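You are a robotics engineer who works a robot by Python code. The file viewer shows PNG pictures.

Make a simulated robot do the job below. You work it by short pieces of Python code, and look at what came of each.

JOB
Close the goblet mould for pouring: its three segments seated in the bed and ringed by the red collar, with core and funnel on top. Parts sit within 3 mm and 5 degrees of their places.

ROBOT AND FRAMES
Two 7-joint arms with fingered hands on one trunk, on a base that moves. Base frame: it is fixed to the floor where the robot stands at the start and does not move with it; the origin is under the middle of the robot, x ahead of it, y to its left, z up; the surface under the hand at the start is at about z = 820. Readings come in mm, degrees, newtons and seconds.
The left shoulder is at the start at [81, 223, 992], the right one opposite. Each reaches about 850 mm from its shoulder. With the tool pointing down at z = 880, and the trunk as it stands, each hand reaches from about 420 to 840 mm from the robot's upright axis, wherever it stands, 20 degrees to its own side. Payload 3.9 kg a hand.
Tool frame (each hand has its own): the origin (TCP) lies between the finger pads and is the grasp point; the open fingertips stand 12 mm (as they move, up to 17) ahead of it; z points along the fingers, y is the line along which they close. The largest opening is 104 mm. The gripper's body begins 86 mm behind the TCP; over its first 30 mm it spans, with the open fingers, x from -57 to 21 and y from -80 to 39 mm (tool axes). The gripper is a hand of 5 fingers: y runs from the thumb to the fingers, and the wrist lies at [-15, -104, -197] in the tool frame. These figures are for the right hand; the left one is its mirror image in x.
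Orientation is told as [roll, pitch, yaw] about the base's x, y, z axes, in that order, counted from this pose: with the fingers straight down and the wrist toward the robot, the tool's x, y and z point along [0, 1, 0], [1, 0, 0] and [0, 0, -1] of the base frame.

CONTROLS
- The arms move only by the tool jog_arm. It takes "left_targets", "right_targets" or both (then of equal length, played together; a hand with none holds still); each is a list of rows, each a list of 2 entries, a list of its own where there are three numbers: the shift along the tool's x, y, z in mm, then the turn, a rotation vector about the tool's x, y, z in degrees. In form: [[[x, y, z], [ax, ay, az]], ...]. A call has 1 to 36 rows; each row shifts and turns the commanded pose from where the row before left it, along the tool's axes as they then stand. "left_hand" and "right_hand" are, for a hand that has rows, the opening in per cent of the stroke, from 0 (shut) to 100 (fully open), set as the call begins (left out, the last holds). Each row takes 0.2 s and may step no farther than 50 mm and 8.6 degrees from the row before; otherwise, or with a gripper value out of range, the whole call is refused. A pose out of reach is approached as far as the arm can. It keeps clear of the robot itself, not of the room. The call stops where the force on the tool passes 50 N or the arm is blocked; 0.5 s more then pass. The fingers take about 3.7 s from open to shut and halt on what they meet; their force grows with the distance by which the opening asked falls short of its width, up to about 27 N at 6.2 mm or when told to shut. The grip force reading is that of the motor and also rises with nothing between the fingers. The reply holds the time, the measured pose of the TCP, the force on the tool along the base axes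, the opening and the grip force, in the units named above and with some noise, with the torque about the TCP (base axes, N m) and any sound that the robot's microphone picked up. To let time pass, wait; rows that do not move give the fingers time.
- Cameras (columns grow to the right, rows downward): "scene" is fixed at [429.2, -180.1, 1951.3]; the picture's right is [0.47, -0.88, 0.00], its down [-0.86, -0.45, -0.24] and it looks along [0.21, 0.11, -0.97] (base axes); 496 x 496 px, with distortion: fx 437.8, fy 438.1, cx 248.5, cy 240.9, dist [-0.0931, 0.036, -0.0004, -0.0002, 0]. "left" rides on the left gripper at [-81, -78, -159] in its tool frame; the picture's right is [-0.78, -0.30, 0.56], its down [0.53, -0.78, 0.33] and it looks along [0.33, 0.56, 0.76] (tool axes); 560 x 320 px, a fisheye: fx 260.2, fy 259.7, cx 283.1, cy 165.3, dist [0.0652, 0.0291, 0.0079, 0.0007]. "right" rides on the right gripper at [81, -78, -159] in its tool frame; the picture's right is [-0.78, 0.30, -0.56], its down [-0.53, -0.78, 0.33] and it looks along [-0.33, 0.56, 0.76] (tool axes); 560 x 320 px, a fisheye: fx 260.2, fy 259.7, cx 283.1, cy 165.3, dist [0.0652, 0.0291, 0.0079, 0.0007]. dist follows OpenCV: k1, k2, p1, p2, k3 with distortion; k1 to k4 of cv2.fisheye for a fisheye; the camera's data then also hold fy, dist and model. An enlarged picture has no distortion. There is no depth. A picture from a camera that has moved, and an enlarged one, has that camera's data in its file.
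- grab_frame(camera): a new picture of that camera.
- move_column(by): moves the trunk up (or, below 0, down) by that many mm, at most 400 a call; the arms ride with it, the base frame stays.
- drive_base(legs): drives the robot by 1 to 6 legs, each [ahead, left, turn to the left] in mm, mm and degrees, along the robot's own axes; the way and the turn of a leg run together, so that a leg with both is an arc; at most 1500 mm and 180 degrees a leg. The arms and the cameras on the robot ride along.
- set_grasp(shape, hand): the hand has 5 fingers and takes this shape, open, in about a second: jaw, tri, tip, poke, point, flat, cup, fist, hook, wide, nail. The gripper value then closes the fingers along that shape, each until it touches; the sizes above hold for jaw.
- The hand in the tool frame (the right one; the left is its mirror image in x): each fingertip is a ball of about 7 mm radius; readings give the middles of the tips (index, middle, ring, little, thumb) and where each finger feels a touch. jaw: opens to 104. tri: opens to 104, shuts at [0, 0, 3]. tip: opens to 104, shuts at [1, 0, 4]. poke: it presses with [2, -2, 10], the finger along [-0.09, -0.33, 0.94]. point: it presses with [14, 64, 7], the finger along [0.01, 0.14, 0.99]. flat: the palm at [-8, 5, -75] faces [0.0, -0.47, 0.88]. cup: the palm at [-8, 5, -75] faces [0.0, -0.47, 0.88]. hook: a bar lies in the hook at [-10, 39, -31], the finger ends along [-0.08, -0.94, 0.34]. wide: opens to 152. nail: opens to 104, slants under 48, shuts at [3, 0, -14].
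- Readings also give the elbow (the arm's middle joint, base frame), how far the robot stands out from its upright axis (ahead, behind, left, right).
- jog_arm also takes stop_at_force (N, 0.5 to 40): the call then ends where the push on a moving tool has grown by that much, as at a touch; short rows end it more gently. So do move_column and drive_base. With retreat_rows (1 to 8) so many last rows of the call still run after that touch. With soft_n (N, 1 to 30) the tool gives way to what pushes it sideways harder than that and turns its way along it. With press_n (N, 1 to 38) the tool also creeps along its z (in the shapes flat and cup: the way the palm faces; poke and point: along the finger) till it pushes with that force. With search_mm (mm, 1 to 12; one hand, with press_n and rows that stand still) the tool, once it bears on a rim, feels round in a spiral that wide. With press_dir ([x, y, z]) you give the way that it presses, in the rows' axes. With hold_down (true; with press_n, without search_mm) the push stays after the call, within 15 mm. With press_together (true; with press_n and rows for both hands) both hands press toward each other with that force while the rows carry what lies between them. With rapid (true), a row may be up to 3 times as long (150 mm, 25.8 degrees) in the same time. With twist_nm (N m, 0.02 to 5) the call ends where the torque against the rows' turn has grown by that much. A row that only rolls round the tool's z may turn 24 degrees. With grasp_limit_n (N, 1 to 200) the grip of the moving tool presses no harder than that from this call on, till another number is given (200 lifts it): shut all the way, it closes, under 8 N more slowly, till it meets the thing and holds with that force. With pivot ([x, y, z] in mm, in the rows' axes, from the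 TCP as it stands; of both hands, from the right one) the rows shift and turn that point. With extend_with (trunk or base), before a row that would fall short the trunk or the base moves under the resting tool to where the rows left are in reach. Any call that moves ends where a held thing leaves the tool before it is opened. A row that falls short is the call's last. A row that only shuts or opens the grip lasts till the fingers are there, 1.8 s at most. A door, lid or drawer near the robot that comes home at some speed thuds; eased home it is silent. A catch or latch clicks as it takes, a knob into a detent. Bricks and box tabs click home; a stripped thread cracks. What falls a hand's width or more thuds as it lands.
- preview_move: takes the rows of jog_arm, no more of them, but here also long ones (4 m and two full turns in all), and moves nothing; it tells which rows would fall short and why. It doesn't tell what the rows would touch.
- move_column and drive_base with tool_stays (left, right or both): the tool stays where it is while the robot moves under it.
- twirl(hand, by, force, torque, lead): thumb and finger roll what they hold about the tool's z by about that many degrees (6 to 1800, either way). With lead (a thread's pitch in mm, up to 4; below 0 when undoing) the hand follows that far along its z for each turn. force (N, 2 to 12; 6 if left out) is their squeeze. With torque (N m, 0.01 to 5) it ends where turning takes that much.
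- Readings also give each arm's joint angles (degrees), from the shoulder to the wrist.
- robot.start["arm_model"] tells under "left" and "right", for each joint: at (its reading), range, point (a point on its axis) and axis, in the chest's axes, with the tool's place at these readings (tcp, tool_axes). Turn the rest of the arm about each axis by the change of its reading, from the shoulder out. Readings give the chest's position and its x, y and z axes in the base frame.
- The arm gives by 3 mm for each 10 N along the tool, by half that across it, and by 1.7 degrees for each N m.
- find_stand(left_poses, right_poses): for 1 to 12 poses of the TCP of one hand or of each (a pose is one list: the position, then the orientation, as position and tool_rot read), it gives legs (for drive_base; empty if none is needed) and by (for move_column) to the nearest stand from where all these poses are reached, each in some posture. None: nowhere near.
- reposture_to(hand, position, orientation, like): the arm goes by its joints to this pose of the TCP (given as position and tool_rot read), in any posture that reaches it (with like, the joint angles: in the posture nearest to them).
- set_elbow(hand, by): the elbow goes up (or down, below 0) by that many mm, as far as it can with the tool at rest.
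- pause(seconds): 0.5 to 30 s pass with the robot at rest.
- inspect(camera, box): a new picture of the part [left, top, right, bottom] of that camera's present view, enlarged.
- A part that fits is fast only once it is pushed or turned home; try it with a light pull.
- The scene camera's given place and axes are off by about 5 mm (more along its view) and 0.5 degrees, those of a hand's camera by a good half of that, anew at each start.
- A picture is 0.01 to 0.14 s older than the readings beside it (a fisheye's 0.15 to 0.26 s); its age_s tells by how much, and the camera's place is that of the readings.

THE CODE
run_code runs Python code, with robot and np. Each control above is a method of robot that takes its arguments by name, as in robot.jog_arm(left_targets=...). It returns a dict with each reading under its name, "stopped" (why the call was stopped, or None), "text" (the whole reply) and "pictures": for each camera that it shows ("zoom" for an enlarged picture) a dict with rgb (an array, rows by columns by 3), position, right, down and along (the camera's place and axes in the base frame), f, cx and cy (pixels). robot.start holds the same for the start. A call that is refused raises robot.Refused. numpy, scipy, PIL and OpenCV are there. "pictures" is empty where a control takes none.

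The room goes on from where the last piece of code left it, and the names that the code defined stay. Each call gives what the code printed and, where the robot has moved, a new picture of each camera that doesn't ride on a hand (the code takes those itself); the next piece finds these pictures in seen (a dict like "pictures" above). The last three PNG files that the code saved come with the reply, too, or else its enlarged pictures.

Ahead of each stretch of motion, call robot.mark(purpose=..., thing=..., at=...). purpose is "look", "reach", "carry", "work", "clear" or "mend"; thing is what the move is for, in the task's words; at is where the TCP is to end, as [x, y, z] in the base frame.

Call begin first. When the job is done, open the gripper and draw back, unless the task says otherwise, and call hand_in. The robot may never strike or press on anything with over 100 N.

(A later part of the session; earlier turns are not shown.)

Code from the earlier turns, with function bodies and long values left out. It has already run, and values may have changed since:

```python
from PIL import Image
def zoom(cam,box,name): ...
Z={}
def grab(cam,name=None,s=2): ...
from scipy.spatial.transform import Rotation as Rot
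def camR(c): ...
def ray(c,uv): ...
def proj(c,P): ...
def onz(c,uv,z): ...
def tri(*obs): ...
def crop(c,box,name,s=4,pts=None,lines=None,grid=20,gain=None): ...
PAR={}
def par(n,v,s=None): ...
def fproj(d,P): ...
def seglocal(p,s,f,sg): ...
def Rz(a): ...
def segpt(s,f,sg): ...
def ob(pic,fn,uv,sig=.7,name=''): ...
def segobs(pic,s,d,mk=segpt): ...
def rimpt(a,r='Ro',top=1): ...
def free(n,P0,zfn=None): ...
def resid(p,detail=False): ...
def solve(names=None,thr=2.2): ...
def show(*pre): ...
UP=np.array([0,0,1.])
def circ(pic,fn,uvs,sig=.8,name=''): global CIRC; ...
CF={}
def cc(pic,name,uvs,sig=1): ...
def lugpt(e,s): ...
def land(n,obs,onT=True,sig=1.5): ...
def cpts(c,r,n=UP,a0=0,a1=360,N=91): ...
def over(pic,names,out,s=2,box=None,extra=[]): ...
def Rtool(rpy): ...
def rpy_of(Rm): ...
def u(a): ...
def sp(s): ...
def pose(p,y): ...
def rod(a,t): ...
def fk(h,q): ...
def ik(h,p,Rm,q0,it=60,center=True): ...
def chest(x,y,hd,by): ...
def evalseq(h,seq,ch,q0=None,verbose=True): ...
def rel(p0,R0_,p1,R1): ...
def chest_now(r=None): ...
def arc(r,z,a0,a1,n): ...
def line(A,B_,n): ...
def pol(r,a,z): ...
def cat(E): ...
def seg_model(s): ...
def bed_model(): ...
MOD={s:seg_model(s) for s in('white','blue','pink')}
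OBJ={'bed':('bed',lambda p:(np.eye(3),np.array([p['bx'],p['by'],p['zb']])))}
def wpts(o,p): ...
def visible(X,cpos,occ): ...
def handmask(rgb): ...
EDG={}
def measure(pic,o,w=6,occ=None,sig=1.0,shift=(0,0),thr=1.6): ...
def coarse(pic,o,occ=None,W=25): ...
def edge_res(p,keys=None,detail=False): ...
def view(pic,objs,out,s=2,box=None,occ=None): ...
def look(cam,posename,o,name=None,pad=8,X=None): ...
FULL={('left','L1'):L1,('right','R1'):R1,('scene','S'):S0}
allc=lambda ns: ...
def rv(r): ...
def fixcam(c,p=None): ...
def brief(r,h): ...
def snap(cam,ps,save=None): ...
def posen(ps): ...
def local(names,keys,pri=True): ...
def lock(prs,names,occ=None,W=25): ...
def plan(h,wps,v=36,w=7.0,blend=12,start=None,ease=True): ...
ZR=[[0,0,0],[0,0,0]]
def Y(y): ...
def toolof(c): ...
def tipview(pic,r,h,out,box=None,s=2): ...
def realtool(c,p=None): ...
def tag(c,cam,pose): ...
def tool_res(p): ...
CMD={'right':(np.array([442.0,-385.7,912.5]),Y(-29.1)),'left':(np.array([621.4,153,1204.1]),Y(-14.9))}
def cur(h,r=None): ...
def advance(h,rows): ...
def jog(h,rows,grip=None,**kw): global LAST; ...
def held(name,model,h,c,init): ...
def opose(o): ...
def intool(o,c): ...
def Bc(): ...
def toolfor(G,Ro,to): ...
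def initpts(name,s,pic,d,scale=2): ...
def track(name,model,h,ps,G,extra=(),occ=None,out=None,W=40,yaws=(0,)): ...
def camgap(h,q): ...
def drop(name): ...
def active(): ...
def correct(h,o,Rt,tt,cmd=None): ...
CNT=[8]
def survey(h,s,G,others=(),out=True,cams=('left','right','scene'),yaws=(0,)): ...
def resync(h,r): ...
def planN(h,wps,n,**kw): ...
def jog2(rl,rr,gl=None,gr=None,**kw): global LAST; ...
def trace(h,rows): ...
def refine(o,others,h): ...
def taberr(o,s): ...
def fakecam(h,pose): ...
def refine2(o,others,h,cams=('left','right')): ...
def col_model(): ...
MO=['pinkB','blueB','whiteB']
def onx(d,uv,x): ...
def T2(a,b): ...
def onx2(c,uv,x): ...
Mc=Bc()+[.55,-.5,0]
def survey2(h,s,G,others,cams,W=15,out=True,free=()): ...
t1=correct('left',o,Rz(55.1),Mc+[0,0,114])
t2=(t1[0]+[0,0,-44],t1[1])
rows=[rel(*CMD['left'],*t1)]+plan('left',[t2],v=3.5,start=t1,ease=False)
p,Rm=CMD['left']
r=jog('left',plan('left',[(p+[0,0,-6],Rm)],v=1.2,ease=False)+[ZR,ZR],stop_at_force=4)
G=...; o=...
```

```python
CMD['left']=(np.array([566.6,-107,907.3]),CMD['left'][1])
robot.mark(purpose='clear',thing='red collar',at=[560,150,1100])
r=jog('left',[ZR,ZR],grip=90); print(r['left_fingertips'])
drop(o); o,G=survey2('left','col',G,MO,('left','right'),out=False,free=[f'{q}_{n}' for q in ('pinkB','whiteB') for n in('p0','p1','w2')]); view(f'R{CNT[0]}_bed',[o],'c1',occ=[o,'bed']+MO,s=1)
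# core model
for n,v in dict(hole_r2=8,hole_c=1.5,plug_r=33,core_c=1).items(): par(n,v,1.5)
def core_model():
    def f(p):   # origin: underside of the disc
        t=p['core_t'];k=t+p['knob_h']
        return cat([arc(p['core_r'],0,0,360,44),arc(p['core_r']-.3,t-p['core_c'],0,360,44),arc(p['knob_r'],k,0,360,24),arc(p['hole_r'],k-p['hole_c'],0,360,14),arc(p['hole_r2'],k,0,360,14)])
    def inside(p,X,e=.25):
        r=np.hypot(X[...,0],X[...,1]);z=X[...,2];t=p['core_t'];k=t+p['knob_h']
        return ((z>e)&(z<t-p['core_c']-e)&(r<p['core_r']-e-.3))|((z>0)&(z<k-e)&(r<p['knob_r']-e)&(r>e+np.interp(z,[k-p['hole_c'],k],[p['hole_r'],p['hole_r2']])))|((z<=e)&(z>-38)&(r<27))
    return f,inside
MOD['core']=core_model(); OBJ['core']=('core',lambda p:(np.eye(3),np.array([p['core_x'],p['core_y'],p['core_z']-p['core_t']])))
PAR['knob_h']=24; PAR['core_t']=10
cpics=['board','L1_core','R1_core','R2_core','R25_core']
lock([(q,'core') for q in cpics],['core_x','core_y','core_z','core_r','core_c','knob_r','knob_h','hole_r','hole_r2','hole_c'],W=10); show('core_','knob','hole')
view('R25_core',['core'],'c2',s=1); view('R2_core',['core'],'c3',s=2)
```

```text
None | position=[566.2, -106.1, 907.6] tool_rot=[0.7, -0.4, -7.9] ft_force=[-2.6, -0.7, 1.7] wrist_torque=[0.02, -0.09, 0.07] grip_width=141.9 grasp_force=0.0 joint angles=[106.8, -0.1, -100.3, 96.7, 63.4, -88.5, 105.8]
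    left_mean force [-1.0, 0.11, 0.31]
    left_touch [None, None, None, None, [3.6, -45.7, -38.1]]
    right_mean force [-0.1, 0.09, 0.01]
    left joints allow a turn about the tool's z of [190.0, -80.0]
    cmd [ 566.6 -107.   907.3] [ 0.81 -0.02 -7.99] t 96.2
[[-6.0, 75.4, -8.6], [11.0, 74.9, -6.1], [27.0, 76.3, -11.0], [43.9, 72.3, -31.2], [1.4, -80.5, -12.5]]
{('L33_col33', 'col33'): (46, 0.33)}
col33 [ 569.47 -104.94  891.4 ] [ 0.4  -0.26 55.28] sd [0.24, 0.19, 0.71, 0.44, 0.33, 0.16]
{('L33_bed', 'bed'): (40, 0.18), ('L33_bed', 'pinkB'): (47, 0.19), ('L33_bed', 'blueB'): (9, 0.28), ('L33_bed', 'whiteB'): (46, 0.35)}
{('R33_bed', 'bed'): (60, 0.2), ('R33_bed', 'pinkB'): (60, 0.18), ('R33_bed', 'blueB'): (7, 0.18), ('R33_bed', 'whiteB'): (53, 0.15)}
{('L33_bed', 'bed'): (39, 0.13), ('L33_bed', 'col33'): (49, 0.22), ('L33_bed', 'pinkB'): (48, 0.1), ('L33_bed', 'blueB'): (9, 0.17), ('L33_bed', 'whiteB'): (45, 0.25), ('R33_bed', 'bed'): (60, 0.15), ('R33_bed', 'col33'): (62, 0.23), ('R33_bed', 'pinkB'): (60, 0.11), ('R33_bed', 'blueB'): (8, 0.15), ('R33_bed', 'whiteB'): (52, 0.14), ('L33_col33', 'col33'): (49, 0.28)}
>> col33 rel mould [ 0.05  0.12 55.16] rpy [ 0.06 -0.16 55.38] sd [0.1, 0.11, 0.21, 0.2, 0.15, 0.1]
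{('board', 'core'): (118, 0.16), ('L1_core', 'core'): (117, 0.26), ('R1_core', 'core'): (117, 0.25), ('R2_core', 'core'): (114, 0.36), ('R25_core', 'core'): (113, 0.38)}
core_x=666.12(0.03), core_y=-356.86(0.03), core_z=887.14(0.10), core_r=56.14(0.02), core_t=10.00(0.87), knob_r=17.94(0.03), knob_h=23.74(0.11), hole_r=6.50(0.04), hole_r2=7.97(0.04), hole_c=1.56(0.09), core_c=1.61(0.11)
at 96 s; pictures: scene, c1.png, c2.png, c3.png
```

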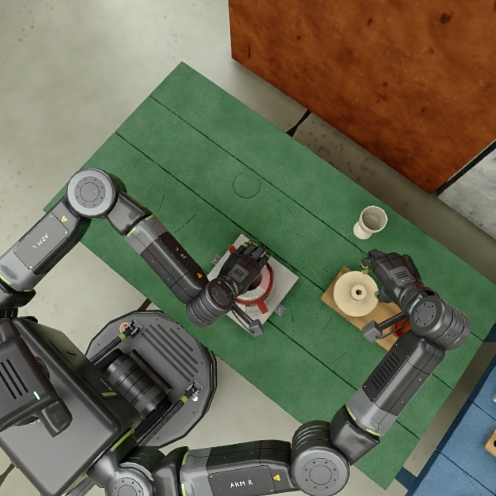

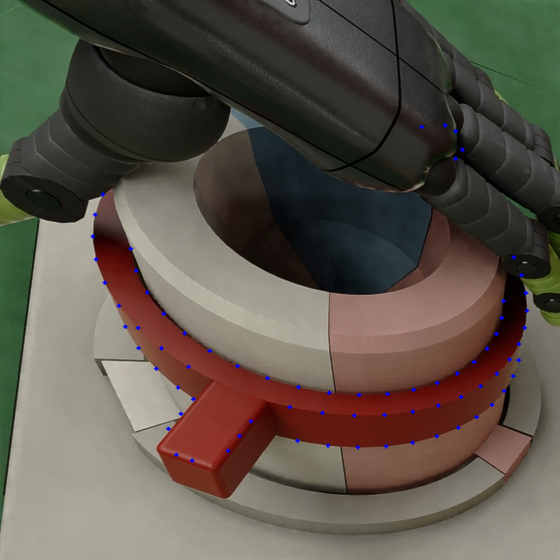

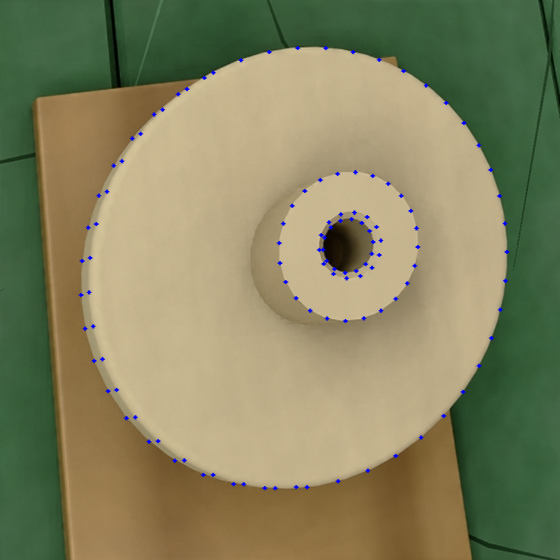

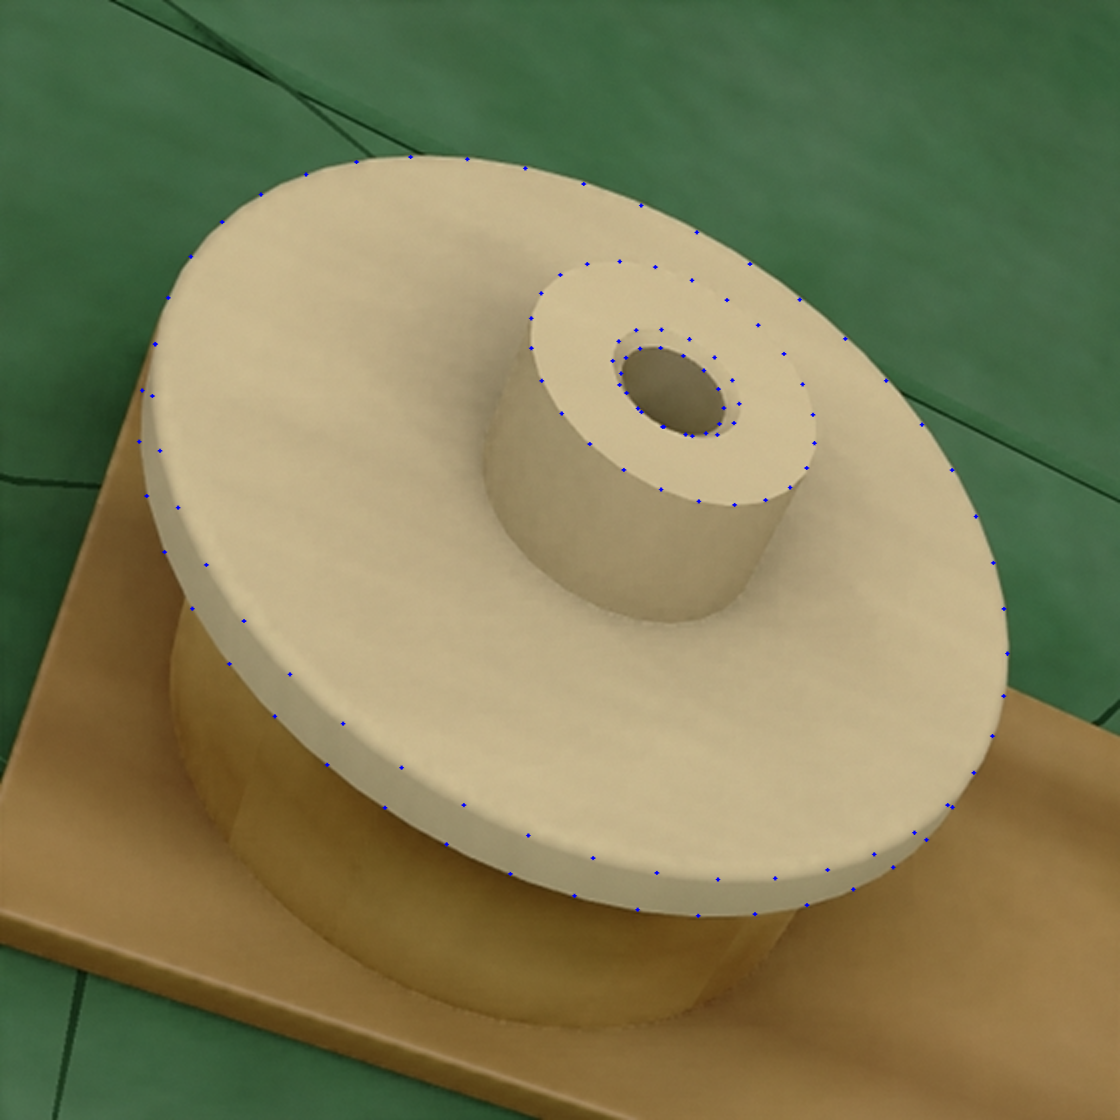

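```python
held('colB','col','left',None,OBJ[o][1](PAR)); drop(o)
lpark=(np.array([520,170,1030.]),Y(-65))
print(proj(fakecam('left',lpark),[Bc(),Bc()+[0,0,110],Bc()+[0,-56,120],Bc()+[0,0,145],Bc()+[0,0,200]]))
p,Rm=CMD['left']
rowsL=plan('left',[(p+[-1,0,85],Rm),lpark],v=24,blend=14)
kc=np.array([PAR['core_x'],PAR['core_y'],PAR['core_z']]); gk=kc+[0,0,15.5]+1*u(45)
rowsR=plan('right',[(gk+[0,0,50],Y(45)),(gk,Y(45))],v=13,blend=10)
n=max(len(rowsL),len(rowsR)); print(len(rowsL),len(rowsR))
pv=robot.preview_move(right_targets=rowsR+[ZR]*(n-len(rowsR)),left_targets=rowsL+[ZR]*(n-len(rowsL)))['text']; print(pv)
for q in [(np.array([500,130,1100.]),Y(-60)),(np.array([520,120,1100.]),Y(-70)),(np.array([480,100,1100.]),Y(-55)),(np.array([520,140,1130.]),Y(-65))]:
    print(proj(fakecam('left',q),[Bc(),Bc()+[0,0,110],Bc()+[0,-56,120],Bc()+[0,0,145],Bc()+[0,0,200]]).round().tolist())
```

```text
[[330.1   84.89]
 [299.42  46.08]
 [297.04  19.65]
 [287.02  31.08]
 [264.37   4.54]]
18 15
every row is in reach
left fingertips at the last pose, as now bent (base frame): [[546.0, 103.0, 1036.0], [561.0, 110.0, 1034.0], [576.0, 116.0, 1039.0], [590.0, 127.0, 1059.0], [486.0, 247.0, 1040.0]]
right fingertips at the last pose, as now bent (base frame): [[678.0, -332.0, 899.0], [690.0, -344.0, 898.0], [678.0, -380.0, 959.0], [684.0, -389.0, 965.0], [646.0, -377.0, 900.0]]
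[[346.0, 118.0], [321.0, 88.0], [320.0, 59.0], [311.0, 75.0], [292.0, 54.0]]
[[337.0, 129.0], [310.0, 101.0], [305.0, 73.0], [299.0, 89.0], [279.0, 69.0]]
[[345.0, 129.0], [319.0, 99.0], [321.0, 69.0], [309.0, 87.0], [289.0, 66.0]]
[[351.0, 123.0], [328.0, 95.0], [325.0, 68.0], [319.0, 84.0], [302.0, 64.0]]
at 96 s; pictures: scene
```

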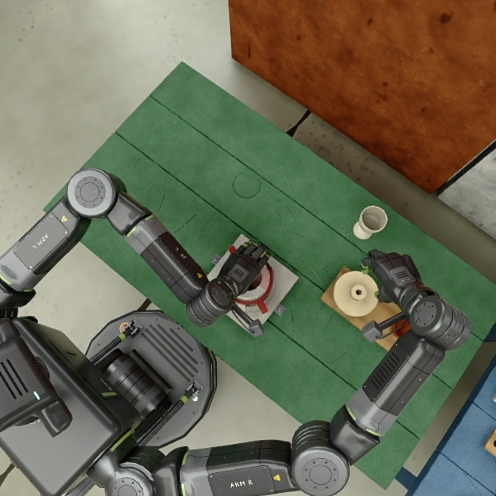

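```python
lpark=(np.array([530,170,1050.]),Y(-55))
rowsL=plan('left',[(p+[-1,0,85],Rm),lpark],v=24,blend=14)
robot.mark(purpose='reach',thing='core',at=[float(x) for x in gk])
r=jog2(rowsL,rowsR,gr=56); print(r['right_fingertips'])
CNT[0]=34; snap('right','R34'); pic=look('right','R34','core'); lock([(pic,'core')],posen('R34')); print(intool('core',Z[pic])[1]); view(pic,['core'],'c1',s=1)
look('right','R34','fun',X=allc(['fun_o','fh']))if False else None
snap('left','L34'); MC=MO+['colB']; occ=['bed']+MC; X=np.concatenate([wpts(q,PAR)[0] for q in occ])
for k in [k for k in EDG if k[1] in MC]: EDG.pop(k)
pl=look('left','L34','bed',X=X); ps_=look('scene','S','bed',name='S34',X=X)
lock([(pl,q) for q in occ],posen('L34'),occ)
lock([(a,b) for a in(pl,ps_) for b in occ],posen('L34')+[f'{q}_{n}' for q in MC for n in('p0','p1','p2','w0','w1','w2')],occ,W=4)
for q in MC: print('>>',q,opose(q)[0]-Bc(),opose(q)[1])
Image.fromarray(Z[ps_]['rgb']).save('c2.png');Image.fromarray(Z[pl]['rgb']).save('c3.png')
```

```text
left None position=[529.2, 173.3, 1048.5] tool_rot=[0.1, -0.7, -54.9] ft_force=[0.6, 0.1, -0.3] grip_width=136.6 grasp_force=0.1 joint angles=[115.3, 65.9, -77.9, 134.2, 96.8, -73.1, 33.1] touch=None
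    cmd [ 530.  170. 1050.] [  0.   0. -55.]
right None position=[666.8, -356.1, 903.3] tool_rot=[-0.1, 0.2, 44.8] ft_force=[0.1, 0.2, 0.6] grip_width=57.2 grasp_force=0.1 joint angles=[90.4, 45.2, -78.8, 55.5, 111.7, -70.6, -54.3] touch=None
    cmd [ 666.83 -356.15  902.64] [ 0.  0. 45.]
[[9.1, 36.2, 4.3], [-8.5, 35.4, 5.1], [-25.0, -6.8, -56.3], [-35.0, -9.3, -62.4], [-0.1, -36.9, 2.9]]
{('R34_core', 'core'): (96, 0.18)}
[-0.28  0.37 26.73]
{('L34_bed', 'bed'): (65, 0.24), ('L34_bed', 'pinkB'): (42, 0.11), ('L34_bed', 'blueB'): (75, 0.11), ('L34_bed', 'whiteB'): (72, 0.22), ('L34_bed', 'colB'): (78, 0.23)}
{('L34_bed', 'bed'): (66, 0.19), ('L34_bed', 'pinkB'): (41, 0.09), ('L34_bed', 'blueB'): (75, 0.07), ('L34_bed', 'whiteB'): (72, 0.11), ('L34_bed', 'colB'): (78, 0.19), ('S34', 'bed'): (67, 0.38), ('S34', 'pinkB'): (81, 0.18), ('S34', 'blueB'): (81, 0.1), ('S34', 'whiteB'): (87, 0.1), ('S34', 'colB'): (94, 0.22)}
>> pinkB [ 0.85 -0.25 -0.24] [  0.07  -0.01 -40.92]
>> blueB [ 0.67 -0.18 -0.21] [ 0.12  0.   70.34]
>> whiteB [ 0.86 -0.35 -0.19] [   0.01   -0.03 -170.51]
>> colB [ 0.44 -0.49 54.97] [ 0.19  0.15 55.46]
at 101 s; pictures: scene, c1.png, c2.png, c3.png
```

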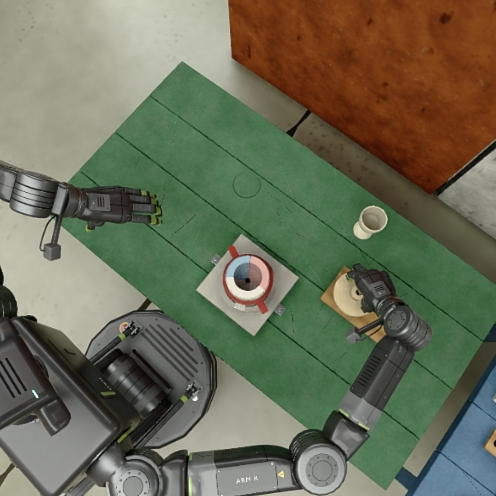

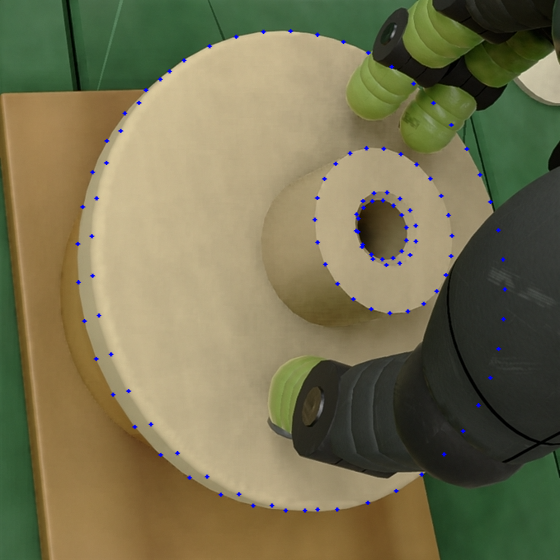

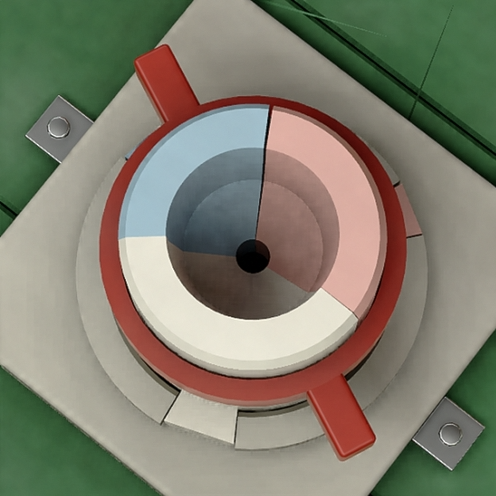

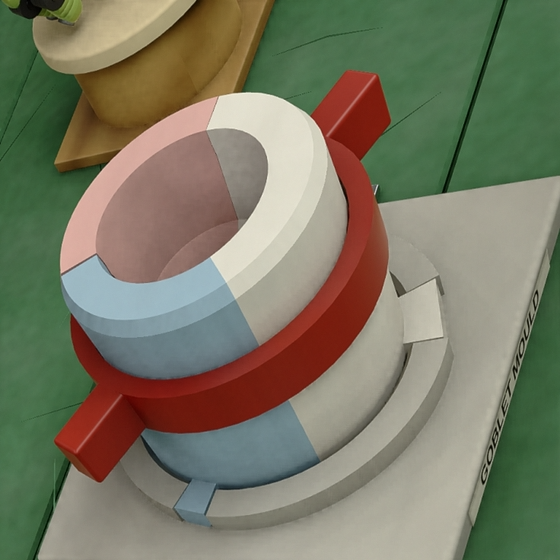

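```python
Mc=Bc()+[.8,-.27,-.2]
r=jog('right',[[[0,1.8,.8],[0,0,0]]]+[ZR]*6,grip=0,grasp_limit_n=11)
if r['right_grasp_force']<9: r=jog('right',[ZR]*3)
print(r['right_fingertips'])
CNT[0]=35; snap('right','R35'); G=intool('core',FULL[('right','R35')])
robot.mark(purpose='carry',thing='core',at=[float(x) for x in Mc+[1,1,136]])
if sum(t is not None for t in r.get('right_touch',[]))>=3:
    p,Rm=CMD['right']
    r=jog('right',plan('right',[(p+[0,0,75],Rm)],v=13)); print(r['right_fingertips'])
    CNT[0]=36; snap('right','R36'); G=track('core36','core','right','R36',G,out='c1',W=20); print(G)
    snap('left','L36'); X=wpts('core36',PAR)[0]; pl=look('left','L36','core36',X=np.r_[X,X-[0,0,90]]); view(pl,['core36'],'c2'); drop('core36')
```

```text
None | position=[666.8, -354.9, 901.3] tool_rot=[-0.1, 0.2, 44.8] ft_force=[-1.3, -1.2, 0.8] wrist_torque=[-0.02, -0.02, 0.01] grip_width=26.1 grasp_force=7.5 joint angles=[90.3, 45.0, -78.7, 55.3, 111.6, -70.5, -54.2]
    left_mean force [-0.07, -0.17, -0.01]
    right_mean force [0.17, 0.01, 0.22]
    right_touch [[6.6, 14.3, 4.0], [-7.9, 13.7, 3.8], None, None, [-1.1, -20.5, 3.4]]
    right joints allow a turn about the tool's z of [180.0, -30.0]
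    cmd [ 668.1  -354.88  901.84] [ 0.  0. 45.] t 102.5
None | position=[666.9, -354.7, 901.2] tool_rot=[-0.1, 0.1, 44.8] ft_force=[-0.2, -0.6, 1.1] wrist_torque=[0.0, 0.0, 0.01] grip_width=26.5 grasp_force=7.4 joint angles=[90.3, 45.0, -78.7, 55.3, 111.7, -70.5, -54.2]
    left_mean force [-0.2, 0.1, 0.04]
    right_mean force [-0.53, -0.53, 0.76]
    right_touch [[6.7, 14.5, 4.1], [-8.4, 15.0, 4.1], None, None, [-1.3, -20.0, 3.1]]
    right joints allow a turn about the tool's z of [180.0, -30.0]
    cmd [ 668.1  -354.88  901.84] [ 0.  0. 45.] t 103.5
[[9.1, 18.6, 3.6], [-9.7, 19.5, 4.1], [-24.7, -6.1, -65.0], [-37.0, -6.3, -70.0], [-0.3, -25.1, 3.2]]
None | position=[666.6, -354.4, 976.2] tool_rot=[-0.1, 0.1, 44.8] ft_force=[-0.1, 0.8, -2.9] wrist_torque=[0.0, 0.02, -0.03] grip_width=25.6 grasp_force=10.9 joint angles=[97.1, 44.1, -76.3, 54.1, 110.2, -78.1, -50.5]
    right_touch [[6.8, 14.0, 4.1], [-8.1, 15.1, 5.0], None, None, [-1.4, -20.3, 2.8]]
    right joints allow a turn about the tool's z of [180.0, -20.0]
    cmd [ 668.1  -354.88  976.84] [ 0.  0. 45.] t 105.5
[[8.4, 18.8, 3.5], [-8.1, 19.0, 4.3], [-25.1, -3.6, -66.1], [-37.2, -5.0, -69.1], [-0.3, -25.1, 3.2]]
{('R36_core36', 'core36'): (84, 0.21)}
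core36 [ 665.29 -355.9   950.69] [-0.48  0.83  4.75] sd [0.86, 0.07, 1.29, 0.18, 0.19, 7.83]
(array([[-0.64,  0.76, -0.01],
       [ 0.76,  0.64,  0.01],
       [ 0.01,  0.  , -1.  ]]), array([-0.27, -1.58, 26.28]))
at 106 s; pictures: scene, c1.png, c2.png
```

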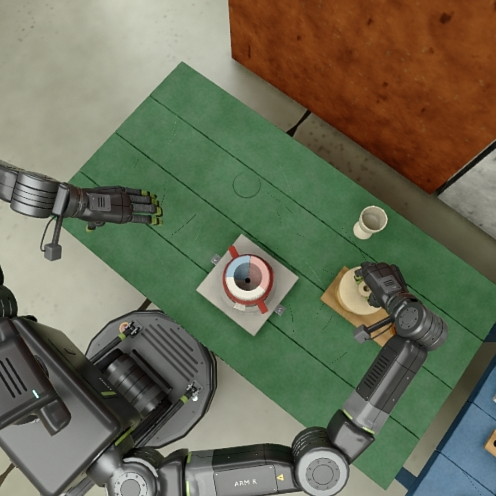

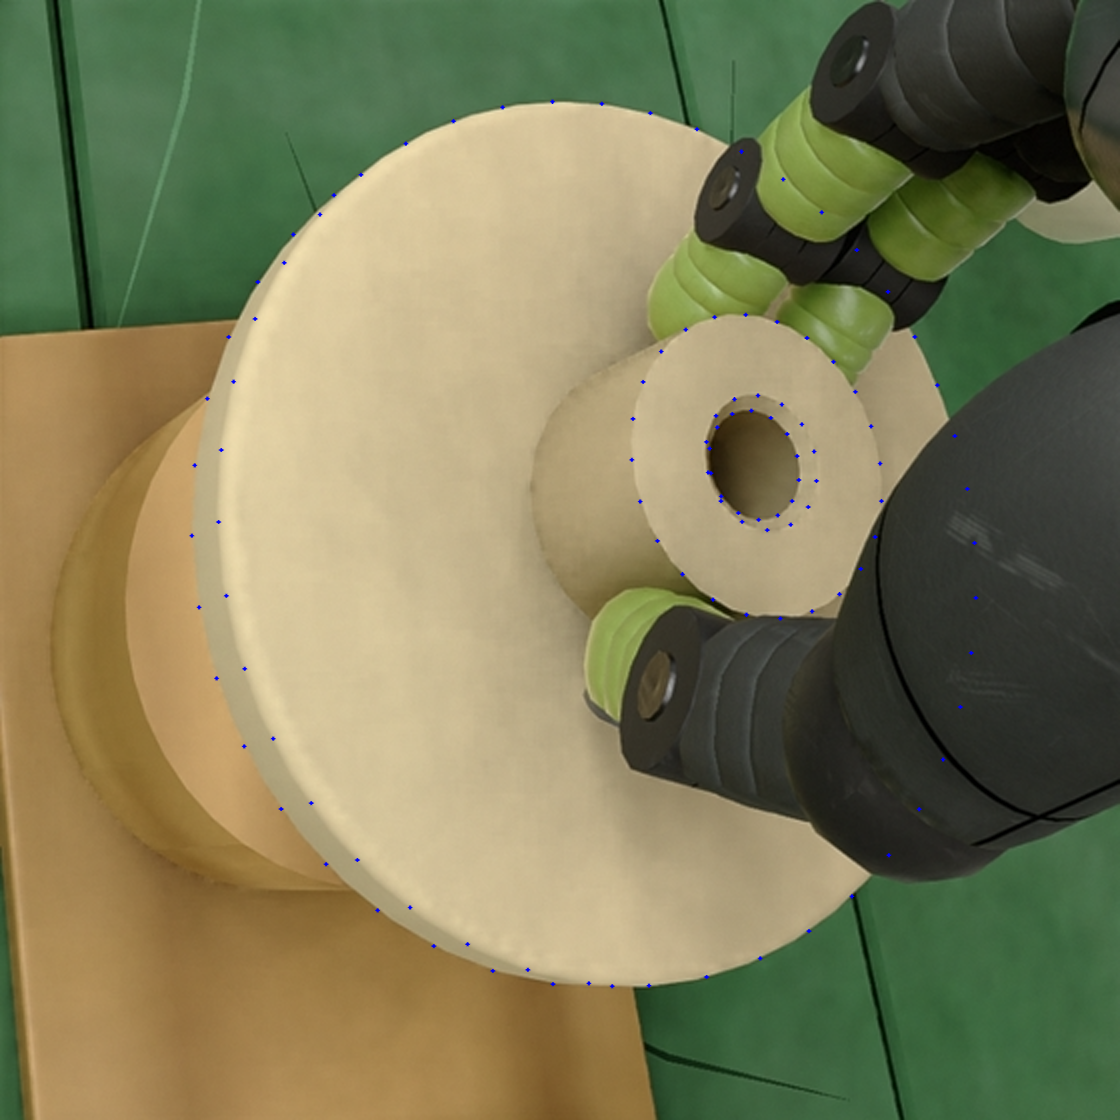

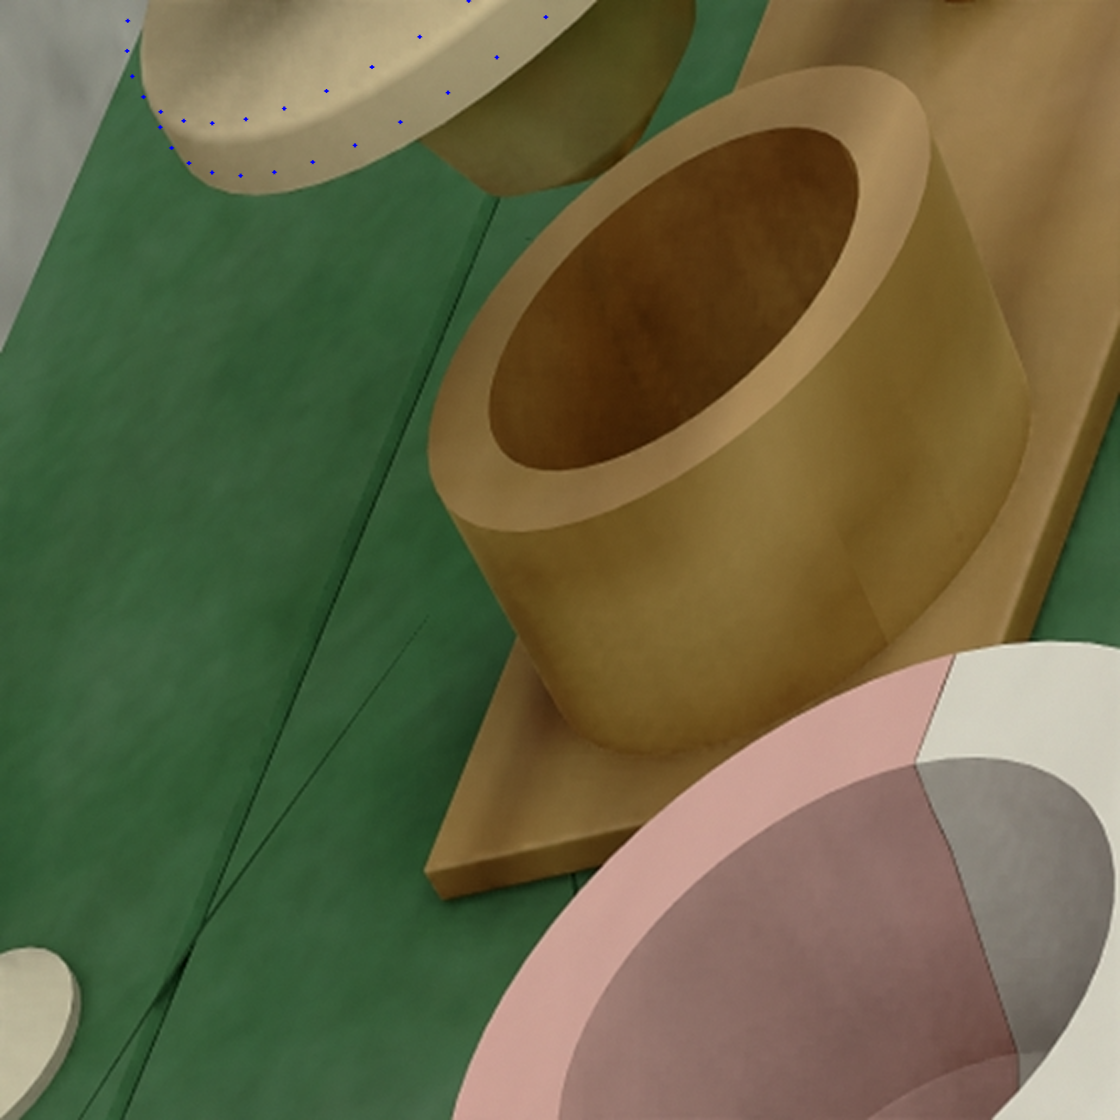

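```python
def upright(Ro):
    z=Ro[:,2]; a=np.cross(z,UP); return Rot.from_rotvec(a).as_matrix()@Ro
p,Rm=CMD['right']
hv,tR=toolfor(G,upright(Rm@G[0]),Mc+[0,0,PAR['H']+34]); print(hv,rpy_of(tR))
rows=plan('right',[(np.r_[p[:2]*.55+hv[:2]*.45,hv[2]+34],tR),(hv+[0,0,32],tR),(hv,tR)],v=22,blend=9)
pv=robot.preview_move(right_targets=rows)['text']; print(len(rows),pv); trace('right',rows)
if pv.startswith('every'):
    r=jog('right',rows+[ZR,ZR]); print(r['right_fingertips'])
    o,G=survey2('right','core',G,MC,('right','left'))
```

```text
[ 570.32 -104.85 1007.3 ] [-0.34 -0.82 45.  ]
17 every row is in reach
right fingertips at the last pose, as now bent (base frame): [[577.0, -85.0, 1002.0], [589.0, -97.0, 1002.0], [583.0, -126.0, 1072.0], [591.0, -135.0, 1076.0], [552.0, -123.0, 1003.0]]
[ 665.4 -348.1  980.7] [-0. -0. 45.]
[ 660.5 -335.3  988. ] [-0.1 -0.1 45. ]
[ 653.8 -318.3  997.8] [-0.1 -0.3 45. ]
[ 647.2 -301.3 1007.5] [-0.2 -0.4 45. ]
[ 640.5 -284.3 1017.3] [-0.2 -0.5 45. ]
[ 633.9 -267.3 1027. ] [-0.3 -0.6 45. ]
[ 627.2 -250.2 1036.4] [-0.3 -0.8 45. ]
[ 620.1 -232.  1040.9] [-0.3 -0.8 45. ]
[ 612.5 -212.8 1040.9] [-0.3 -0.8 45. ]
[ 605.  -193.6 1040.6] [-0.3 -0.8 45. ]
[ 597.5 -174.3 1040.3] [-0.3 -0.8 45. ]
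[ 589.9 -155.  1040. ] [-0.3 -0.8 45. ]
[ 582.4 -135.8 1039.7] [-0.3 -0.8 45. ]
[ 575.  -116.8 1039.1] [-0.3 -0.8 45. ]
[ 570.6 -105.7 1030.2] [-0.3 -0.8 45. ]
[ 570.3 -104.9 1015.6] [-0.3 -0.8 45. ]
[ 570.3 -104.9 1007.3] [-0.3 -0.8 45. ]
None | position=[570.2, -104.2, 1005.4] tool_rot=[-0.4, -0.6, 44.7] ft_force=[0.4, 0.6, -2.9] wrist_torque=[-0.02, 0.05, 0.0] grip_width=25.1 grasp_force=12.0 joint angles=[104.2, 47.2, -82.3, 109.1, 97.1, -63.5, 3.8]
    left_mean force [-0.39, -0.39, 0.59]
    right_mean force [0.54, 0.15, -2.29]
    right_touch [[7.1, 13.4, 3.9], [-8.2, 15.5, 5.7], None, None, [0.1, -19.4, 2.7]]
    right joints allow a turn about the tool's z of [190.0, -160.0]
    cmd [ 570.32 -104.85 1007.3 ] [-0.34 -0.82 45.  ] t 109.5
[[8.4, 18.8, 3.5], [-8.9, 19.0, 5.0], [-25.1, -3.6, -66.1], [-37.2, -5.0, -69.1], [1.2, -25.1, 3.0]]
{('R37_core37', 'core37'): (82, 0.21)}
core37 [ 568.   -105.63  981.78] [-0.29 -0.24 15.41] sd [0.88, 0.06, 1.28, 0.14, 0.22, 4.95]
Traceback (most recent call last):
  File "code66", line 10, in <module>
    o,G=survey2('right','core',G,MC,('right','left'))
        ~~~~~~~^^^^^^^^^^^^^^^^^^^^^^^^^^^^^^^^^^^^^^
  File "code58", line 19, in survey2
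    lock([(pic,q) for q in occ if q!=name],posen(ps[c]),occ,W=10)
    ~~~~^^^^^^^^^^^^^^^^^^^^^^^^^^^^^^^^^^^^^^^^^^^^^^^^^^^^^^^^^
  File "code21", line 18, in lock
    sh=coarse(pic,o,occ,W); measure(pic,o,6,occ,shift=sh)
  File "code18", line 88, in coarse
    a=cv2.remap(gx,G[...,0],G[...,1],cv2.INTER_LINEAR)*N[None,:,0,None]+cv2.remap(gy,G[...,0],G[...,1],cv2.INTER_LINEAR)*N[None,:,1,None]
      ~~~~~~~~~^^^^^^^^^^^^^^^^^^^^^^^^^^^^^^^^^^^^^^^
cv2.error: OpenCV(4.12.0) /io/opencv/modules/imgproc/src/imgwarp.cpp:1703: error: (-215:Assertion failed) !_map1.empty() in function 'remap'
at 109 s; pictures: scene, 297_zoom.png, 298_zoom.png
```

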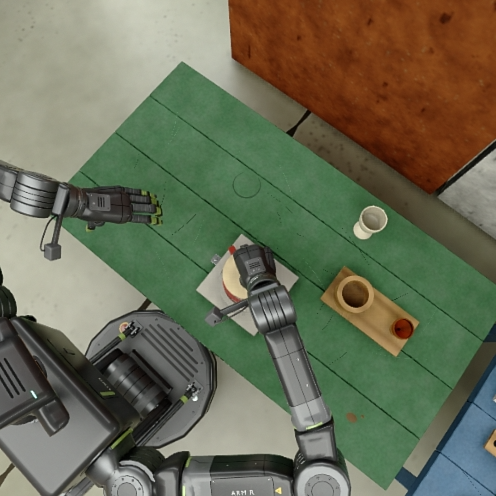

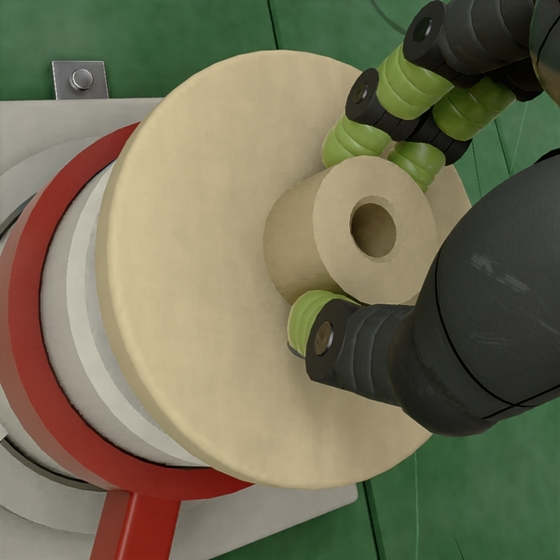

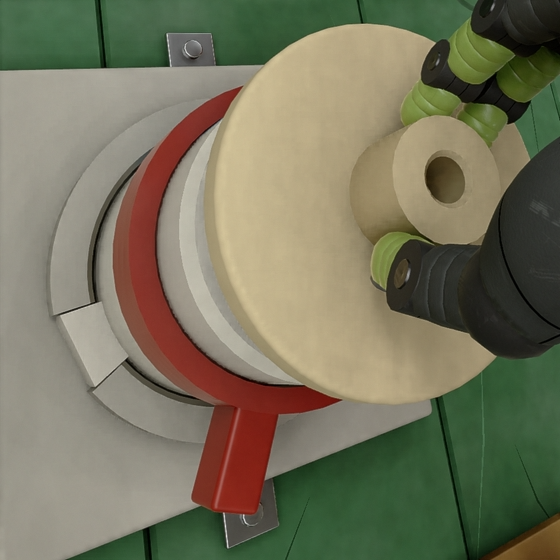

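```python
_coarse=coarse
def coarse(pic,o,occ=None,W=25):
    d=fixcam(Z[pic]); X,T=wpts(o,PAR)
    if visible(X,d['position'],occ or [o]).sum()<8: return np.zeros(2)
    return _coarse(pic,o,occ,W)
drop('core37')
o,G=survey2('right','core',G,MC,('right','left'))
```

```text
{('R38_core38', 'core38'): (83, 0.22)}
core38 [ 567.74 -105.59  982.1 ] [-0.17 -0.27 -0.96] sd [0.88, 0.06, 1.29, 0.13, 0.24, 4.05]
{('R38_bed', 'bed'): (50, 0.18), ('R38_bed', 'blueB'): (7, 0.5), ('R38_bed', 'whiteB'): (42, 0.14), ('R38_bed', 'colB'): (56, 0.28)}
{('L38_bed', 'bed'): (64, 0.22), ('L38_bed', 'pinkB'): (1, 0.45), ('L38_bed', 'blueB'): (64, 0.12), ('L38_bed', 'whiteB'): (54, 0.12), ('L38_bed', 'colB'): (78, 0.17)}
{('R38_bed', 'bed'): (50, 0.23), ('R38_bed', 'core38'): (85, 0.16), ('R38_bed', 'blueB'): (7, 0.54), ('R38_bed', 'whiteB'): (43, 0.18), ('R38_bed', 'colB'): (58, 0.29), ('L38_bed', 'bed'): (64, 0.23), ('L38_bed', 'core38'): (86, 0.16), ('L38_bed', 'pinkB'): (1, 0.35), ('L38_bed', 'blueB'): (64, 0.12), ('L38_bed', 'whiteB'): (54, 0.12), ('L38_bed', 'colB'): (78, 0.18), ('R38_core38', 'core38'): (86, 0.22)}
>> core38 rel mould [ -0.71   0.17 144.73] rpy [-0.29 -0.32 -0.97] sd [0.08, 0.1, 0.14, 0.09, 0.11]
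at 109 s; pictures: c1.png, c2.png
```

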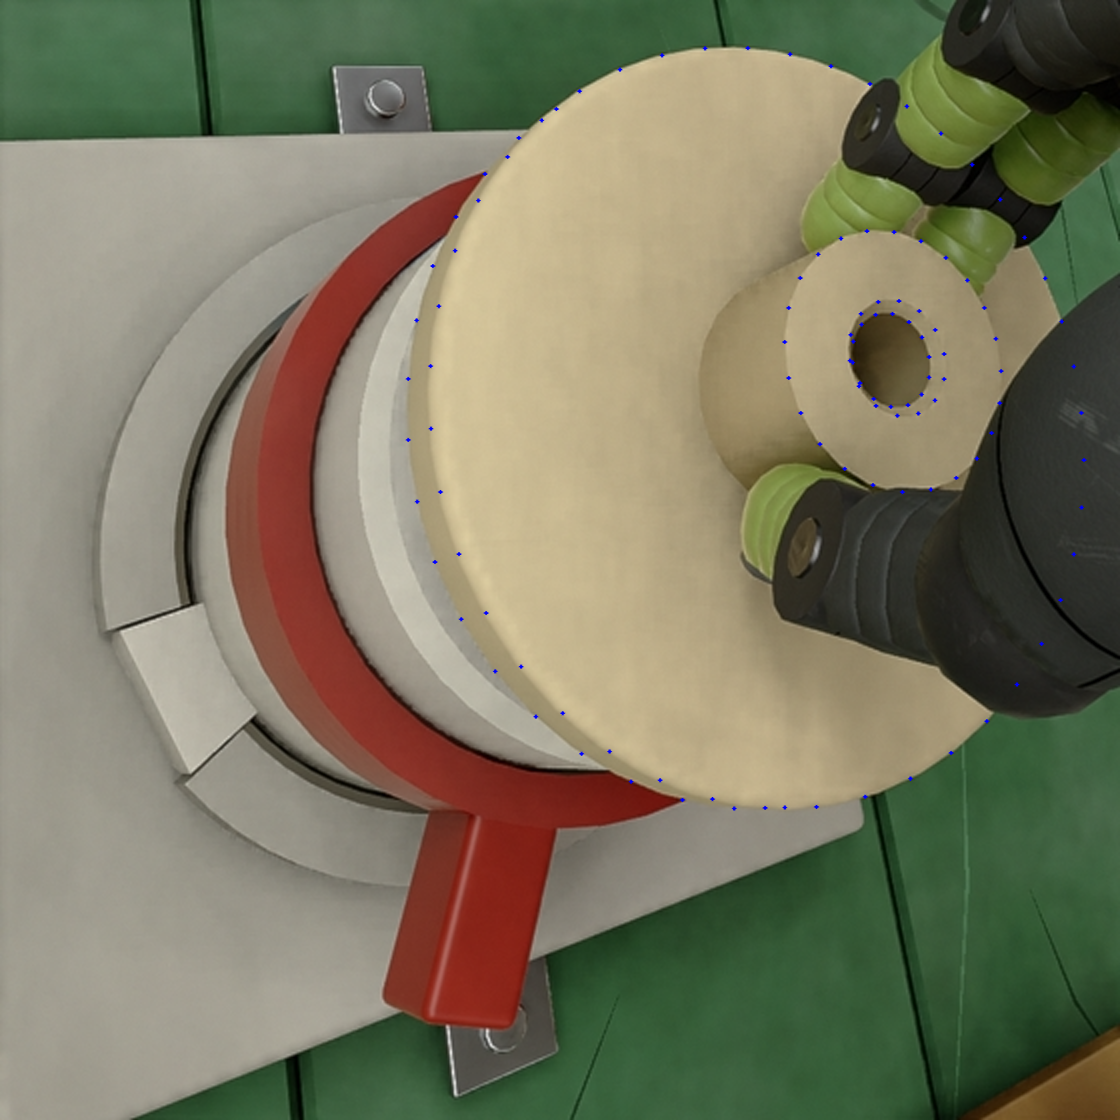

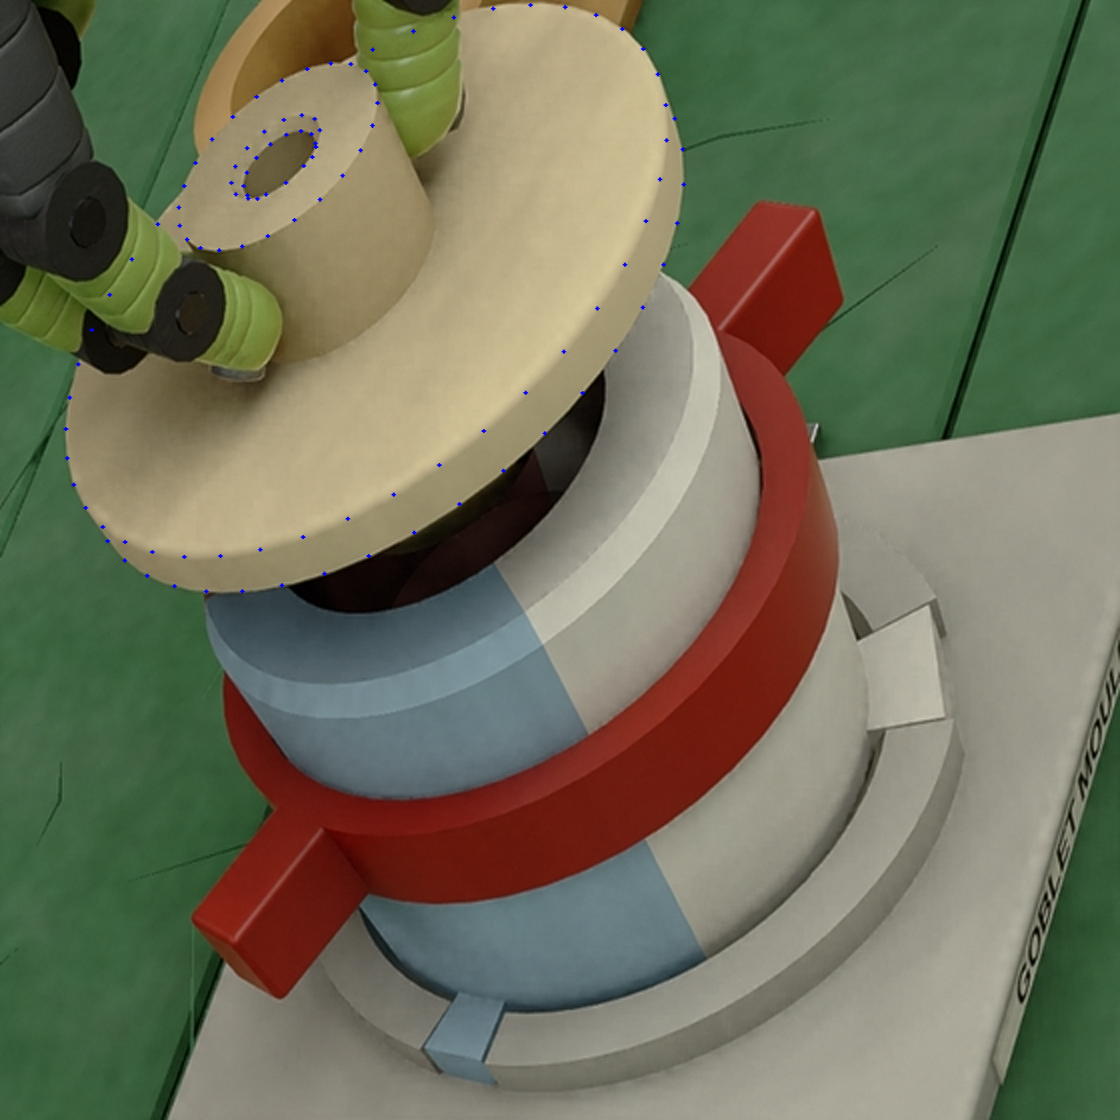

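```python
Ro=OBJ[o][1](PAR)[0]
t1=correct('right',o,upright(Ro),Mc+[-.2,0,PAR['H']+8]); t2=(t1[0]+[0,0,-9.2],t1[1])
rows=plan('right',[t1],v=4.5,ease=False)+plan('right',[t2],v=2,start=t1,ease=False)
r=jog('right',rows+[ZR,ZR],stop_at_force=5); print(r['right_fingertips'])
if r['stopped']: resync('right',r)
drop(o); o,G=survey2('right','core',G,MC,('right','left'),out=False); view(f'L{CNT[0]}_bed',[o],'c1',occ=[o,'bed']+MC,s=1)
# funnel model: origin at the underside of its flange
for n,v in dict(f_H=36,f_fr=11,f_ft=4,f_ki=12).items(): par(n,v,4)
def fun_model():
    def f(p):
        H=p['f_H']
        return cat([arc(p['fun_r'],H,0,360,36),arc(p['fun_ri'],H,0,360,36),arc(p['fun_r'],H-p['fun_t'],0,360,36),arc(p['fun_ri'],H-p['f_ki'],0,360,30),arc(p['f_fr'],0,0,360,16),arc(p['f_fr'],p['f_ft'],0,360,16),arc(p['fun_hr'],H-p['fun_d'],0,360,8)])
    def inside(p,X,e=.25):
        r=np.hypot(X[...,0],X[...,1]);z=X[...,2];H=p['f_H']
        ro=np.interp(z,[-20,e,e+.01,p['f_ft']-e,p['f_ft']-e+.01,H-p['fun_t'],H],[5.5,5.5,p['f_fr'],p['f_fr'],8,p['fun_r'],p['fun_r']])
        ri=np.interp(z,[H-p['fun_d'],H-p['fun_d']+.01,H-p['f_ki'],H],[p['fun_hr'],4,p['fun_ri'],p['fun_ri']])
        return (z>-18)&(z<H-e)&(r<ro-e)&(r>ri+e)
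    return f,inside
MOD['fun']=fun_model(); OBJ['fun']=('fun',lambda p:(np.eye(3),np.array([p['fun_x'],p['fun_y'],p['fun_z']-p['f_H']])))
CF['f_fl']=lambda p:(np.array([p['fun_x'],p['fun_y'],p['fun_z']-p['f_H']]),p['f_fr'],UP)
CF['f_fl2']=lambda p:(np.array([p['fun_x'],p['fun_y'],p['fun_z']-p['f_H']+p['f_ft']]),p['f_fr'],UP)
fpics=['funnel','R1_fun','R2_fun','R3_fun']
lock([(q,'fun') for q in fpics],['fun_x','fun_y','fun_z','fun_r','fun_ri','fun_t','f_ki','fun_d'],W=8)
cc('R3_fun','f_fl',np.array([(345,665),(480,817),(390,755)])/2); cc('R3_fun','f_fl2',np.array([(371,638),(505,791),(420,735)])/2)
solve(['f_H','f_fr','f_ft'],thr=100)
lock([(q,'fun') for q in fpics],['fun_x','fun_y','fun_z','fun_r','fun_ri','fun_t','f_ki','fun_d','f_H','f_fr','f_ft'],W=2); show('fun_','f_')
view('R3_fun',['fun'],'c2')
```

```text
None | position=[568.6, -104.6, 972.4] tool_rot=[-0.1, -0.9, 44.9] ft_force=[-0.9, 0.1, 1.4] wrist_torque=[0.0, 0.01, -0.01] grip_width=25.3 grasp_force=10.7 joint angles=[100.1, 48.1, -83.6, 110.3, 93.8, -60.2, 3.7]
    left_mean force [0.0, -0.53, -0.61]
    right_mean force [-0.52, -0.39, 1.26]
    right_touch [[6.9, 14.0, 3.8], [-7.5, 14.7, 4.4], None, None, [-0.7, -18.8, 3.4]]
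    right joints allow a turn about the tool's z of [190.0, -170.0]
    cmd [ 570.97 -105.15  971.67] [ 0.09 -0.81 45.  ] t 112.2
[[8.4, 18.8, 3.5], [-8.9, 19.0, 5.0], [-25.1, -3.6, -66.1], [-37.2, -5.0, -69.1], [-0.2, -25.4, 2.6]]
{('R39_core39', 'core39'): (85, 0.2)}
core39 [ 569.97 -105.45  948.4 ] [-0.12 -0.25 -3.63] sd [0.86, 0.06, 1.24, 0.14, 0.22, 5.67]
{('R39_bed', 'bed'): (49, 0.23), ('R39_bed', 'blueB'): (4, 0.57), ('R39_bed', 'whiteB'): (18, 0.18), ('R39_bed', 'colB'): (57, 0.35)}
{('L39_bed', 'bed'): (63, 0.2), ('L39_bed', 'blueB'): (36, 0.22), ('L39_bed', 'whiteB'): (30, 0.16), ('L39_bed', 'colB'): (76, 0.17)}
{('R39_bed', 'bed'): (50, 0.22), ('R39_bed', 'core39'): (85, 0.15), ('R39_bed', 'blueB'): (3, 0.47), ('R39_bed', 'whiteB'): (18, 0.15), ('R39_bed', 'colB'): (58, 0.32), ('L39_bed', 'bed'): (63, 0.17), ('L39_bed', 'core39'): (99, 0.18), ('L39_bed', 'blueB'): (36, 0.22), ('L39_bed', 'whiteB'): (30, 0.2), ('L39_bed', 'colB'): (76, 0.16), ('R39_core39', 'core39'): (85, 0.15)}
>> core39 rel mould [ -0.46  -0.14 110.73] rpy [-0.13 -0.2  -3.68] sd [0.08, 0.09, 0.14, 0.09, 0.1]
{('funnel', 'fun'): (103, 0.16), ('R1_fun', 'fun'): (72, 0.17), ('R2_fun', 'fun'): (117, 0.34), ('R3_fun', 'fun'): (114, 0.29)}
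cost 1457.7 n 8609
{('funnel', 'fun'): (88, 0.16), ('R1_fun', 'fun'): (69, 0.15), ('R2_fun', 'fun'): (108, 0.34), ('R3_fun', 'fun'): (106, 0.27)}
fun_x=641.28(0.04), fun_y=-494.69(0.04), fun_z=891.03(0.04), fun_r=26.00(0.02), fun_ri=22.93(0.02), fun_t=12.03(0.06), fun_d=-315114.76(0.00), fun_hr=2.95(0.13), f_H=39.94(0.11), f_fr=11.02(0.07), f_ft=4.02(0.11), f_ki=12.00(4.00)
at 112 s; pictures: scene, c1.png, c2.png
```

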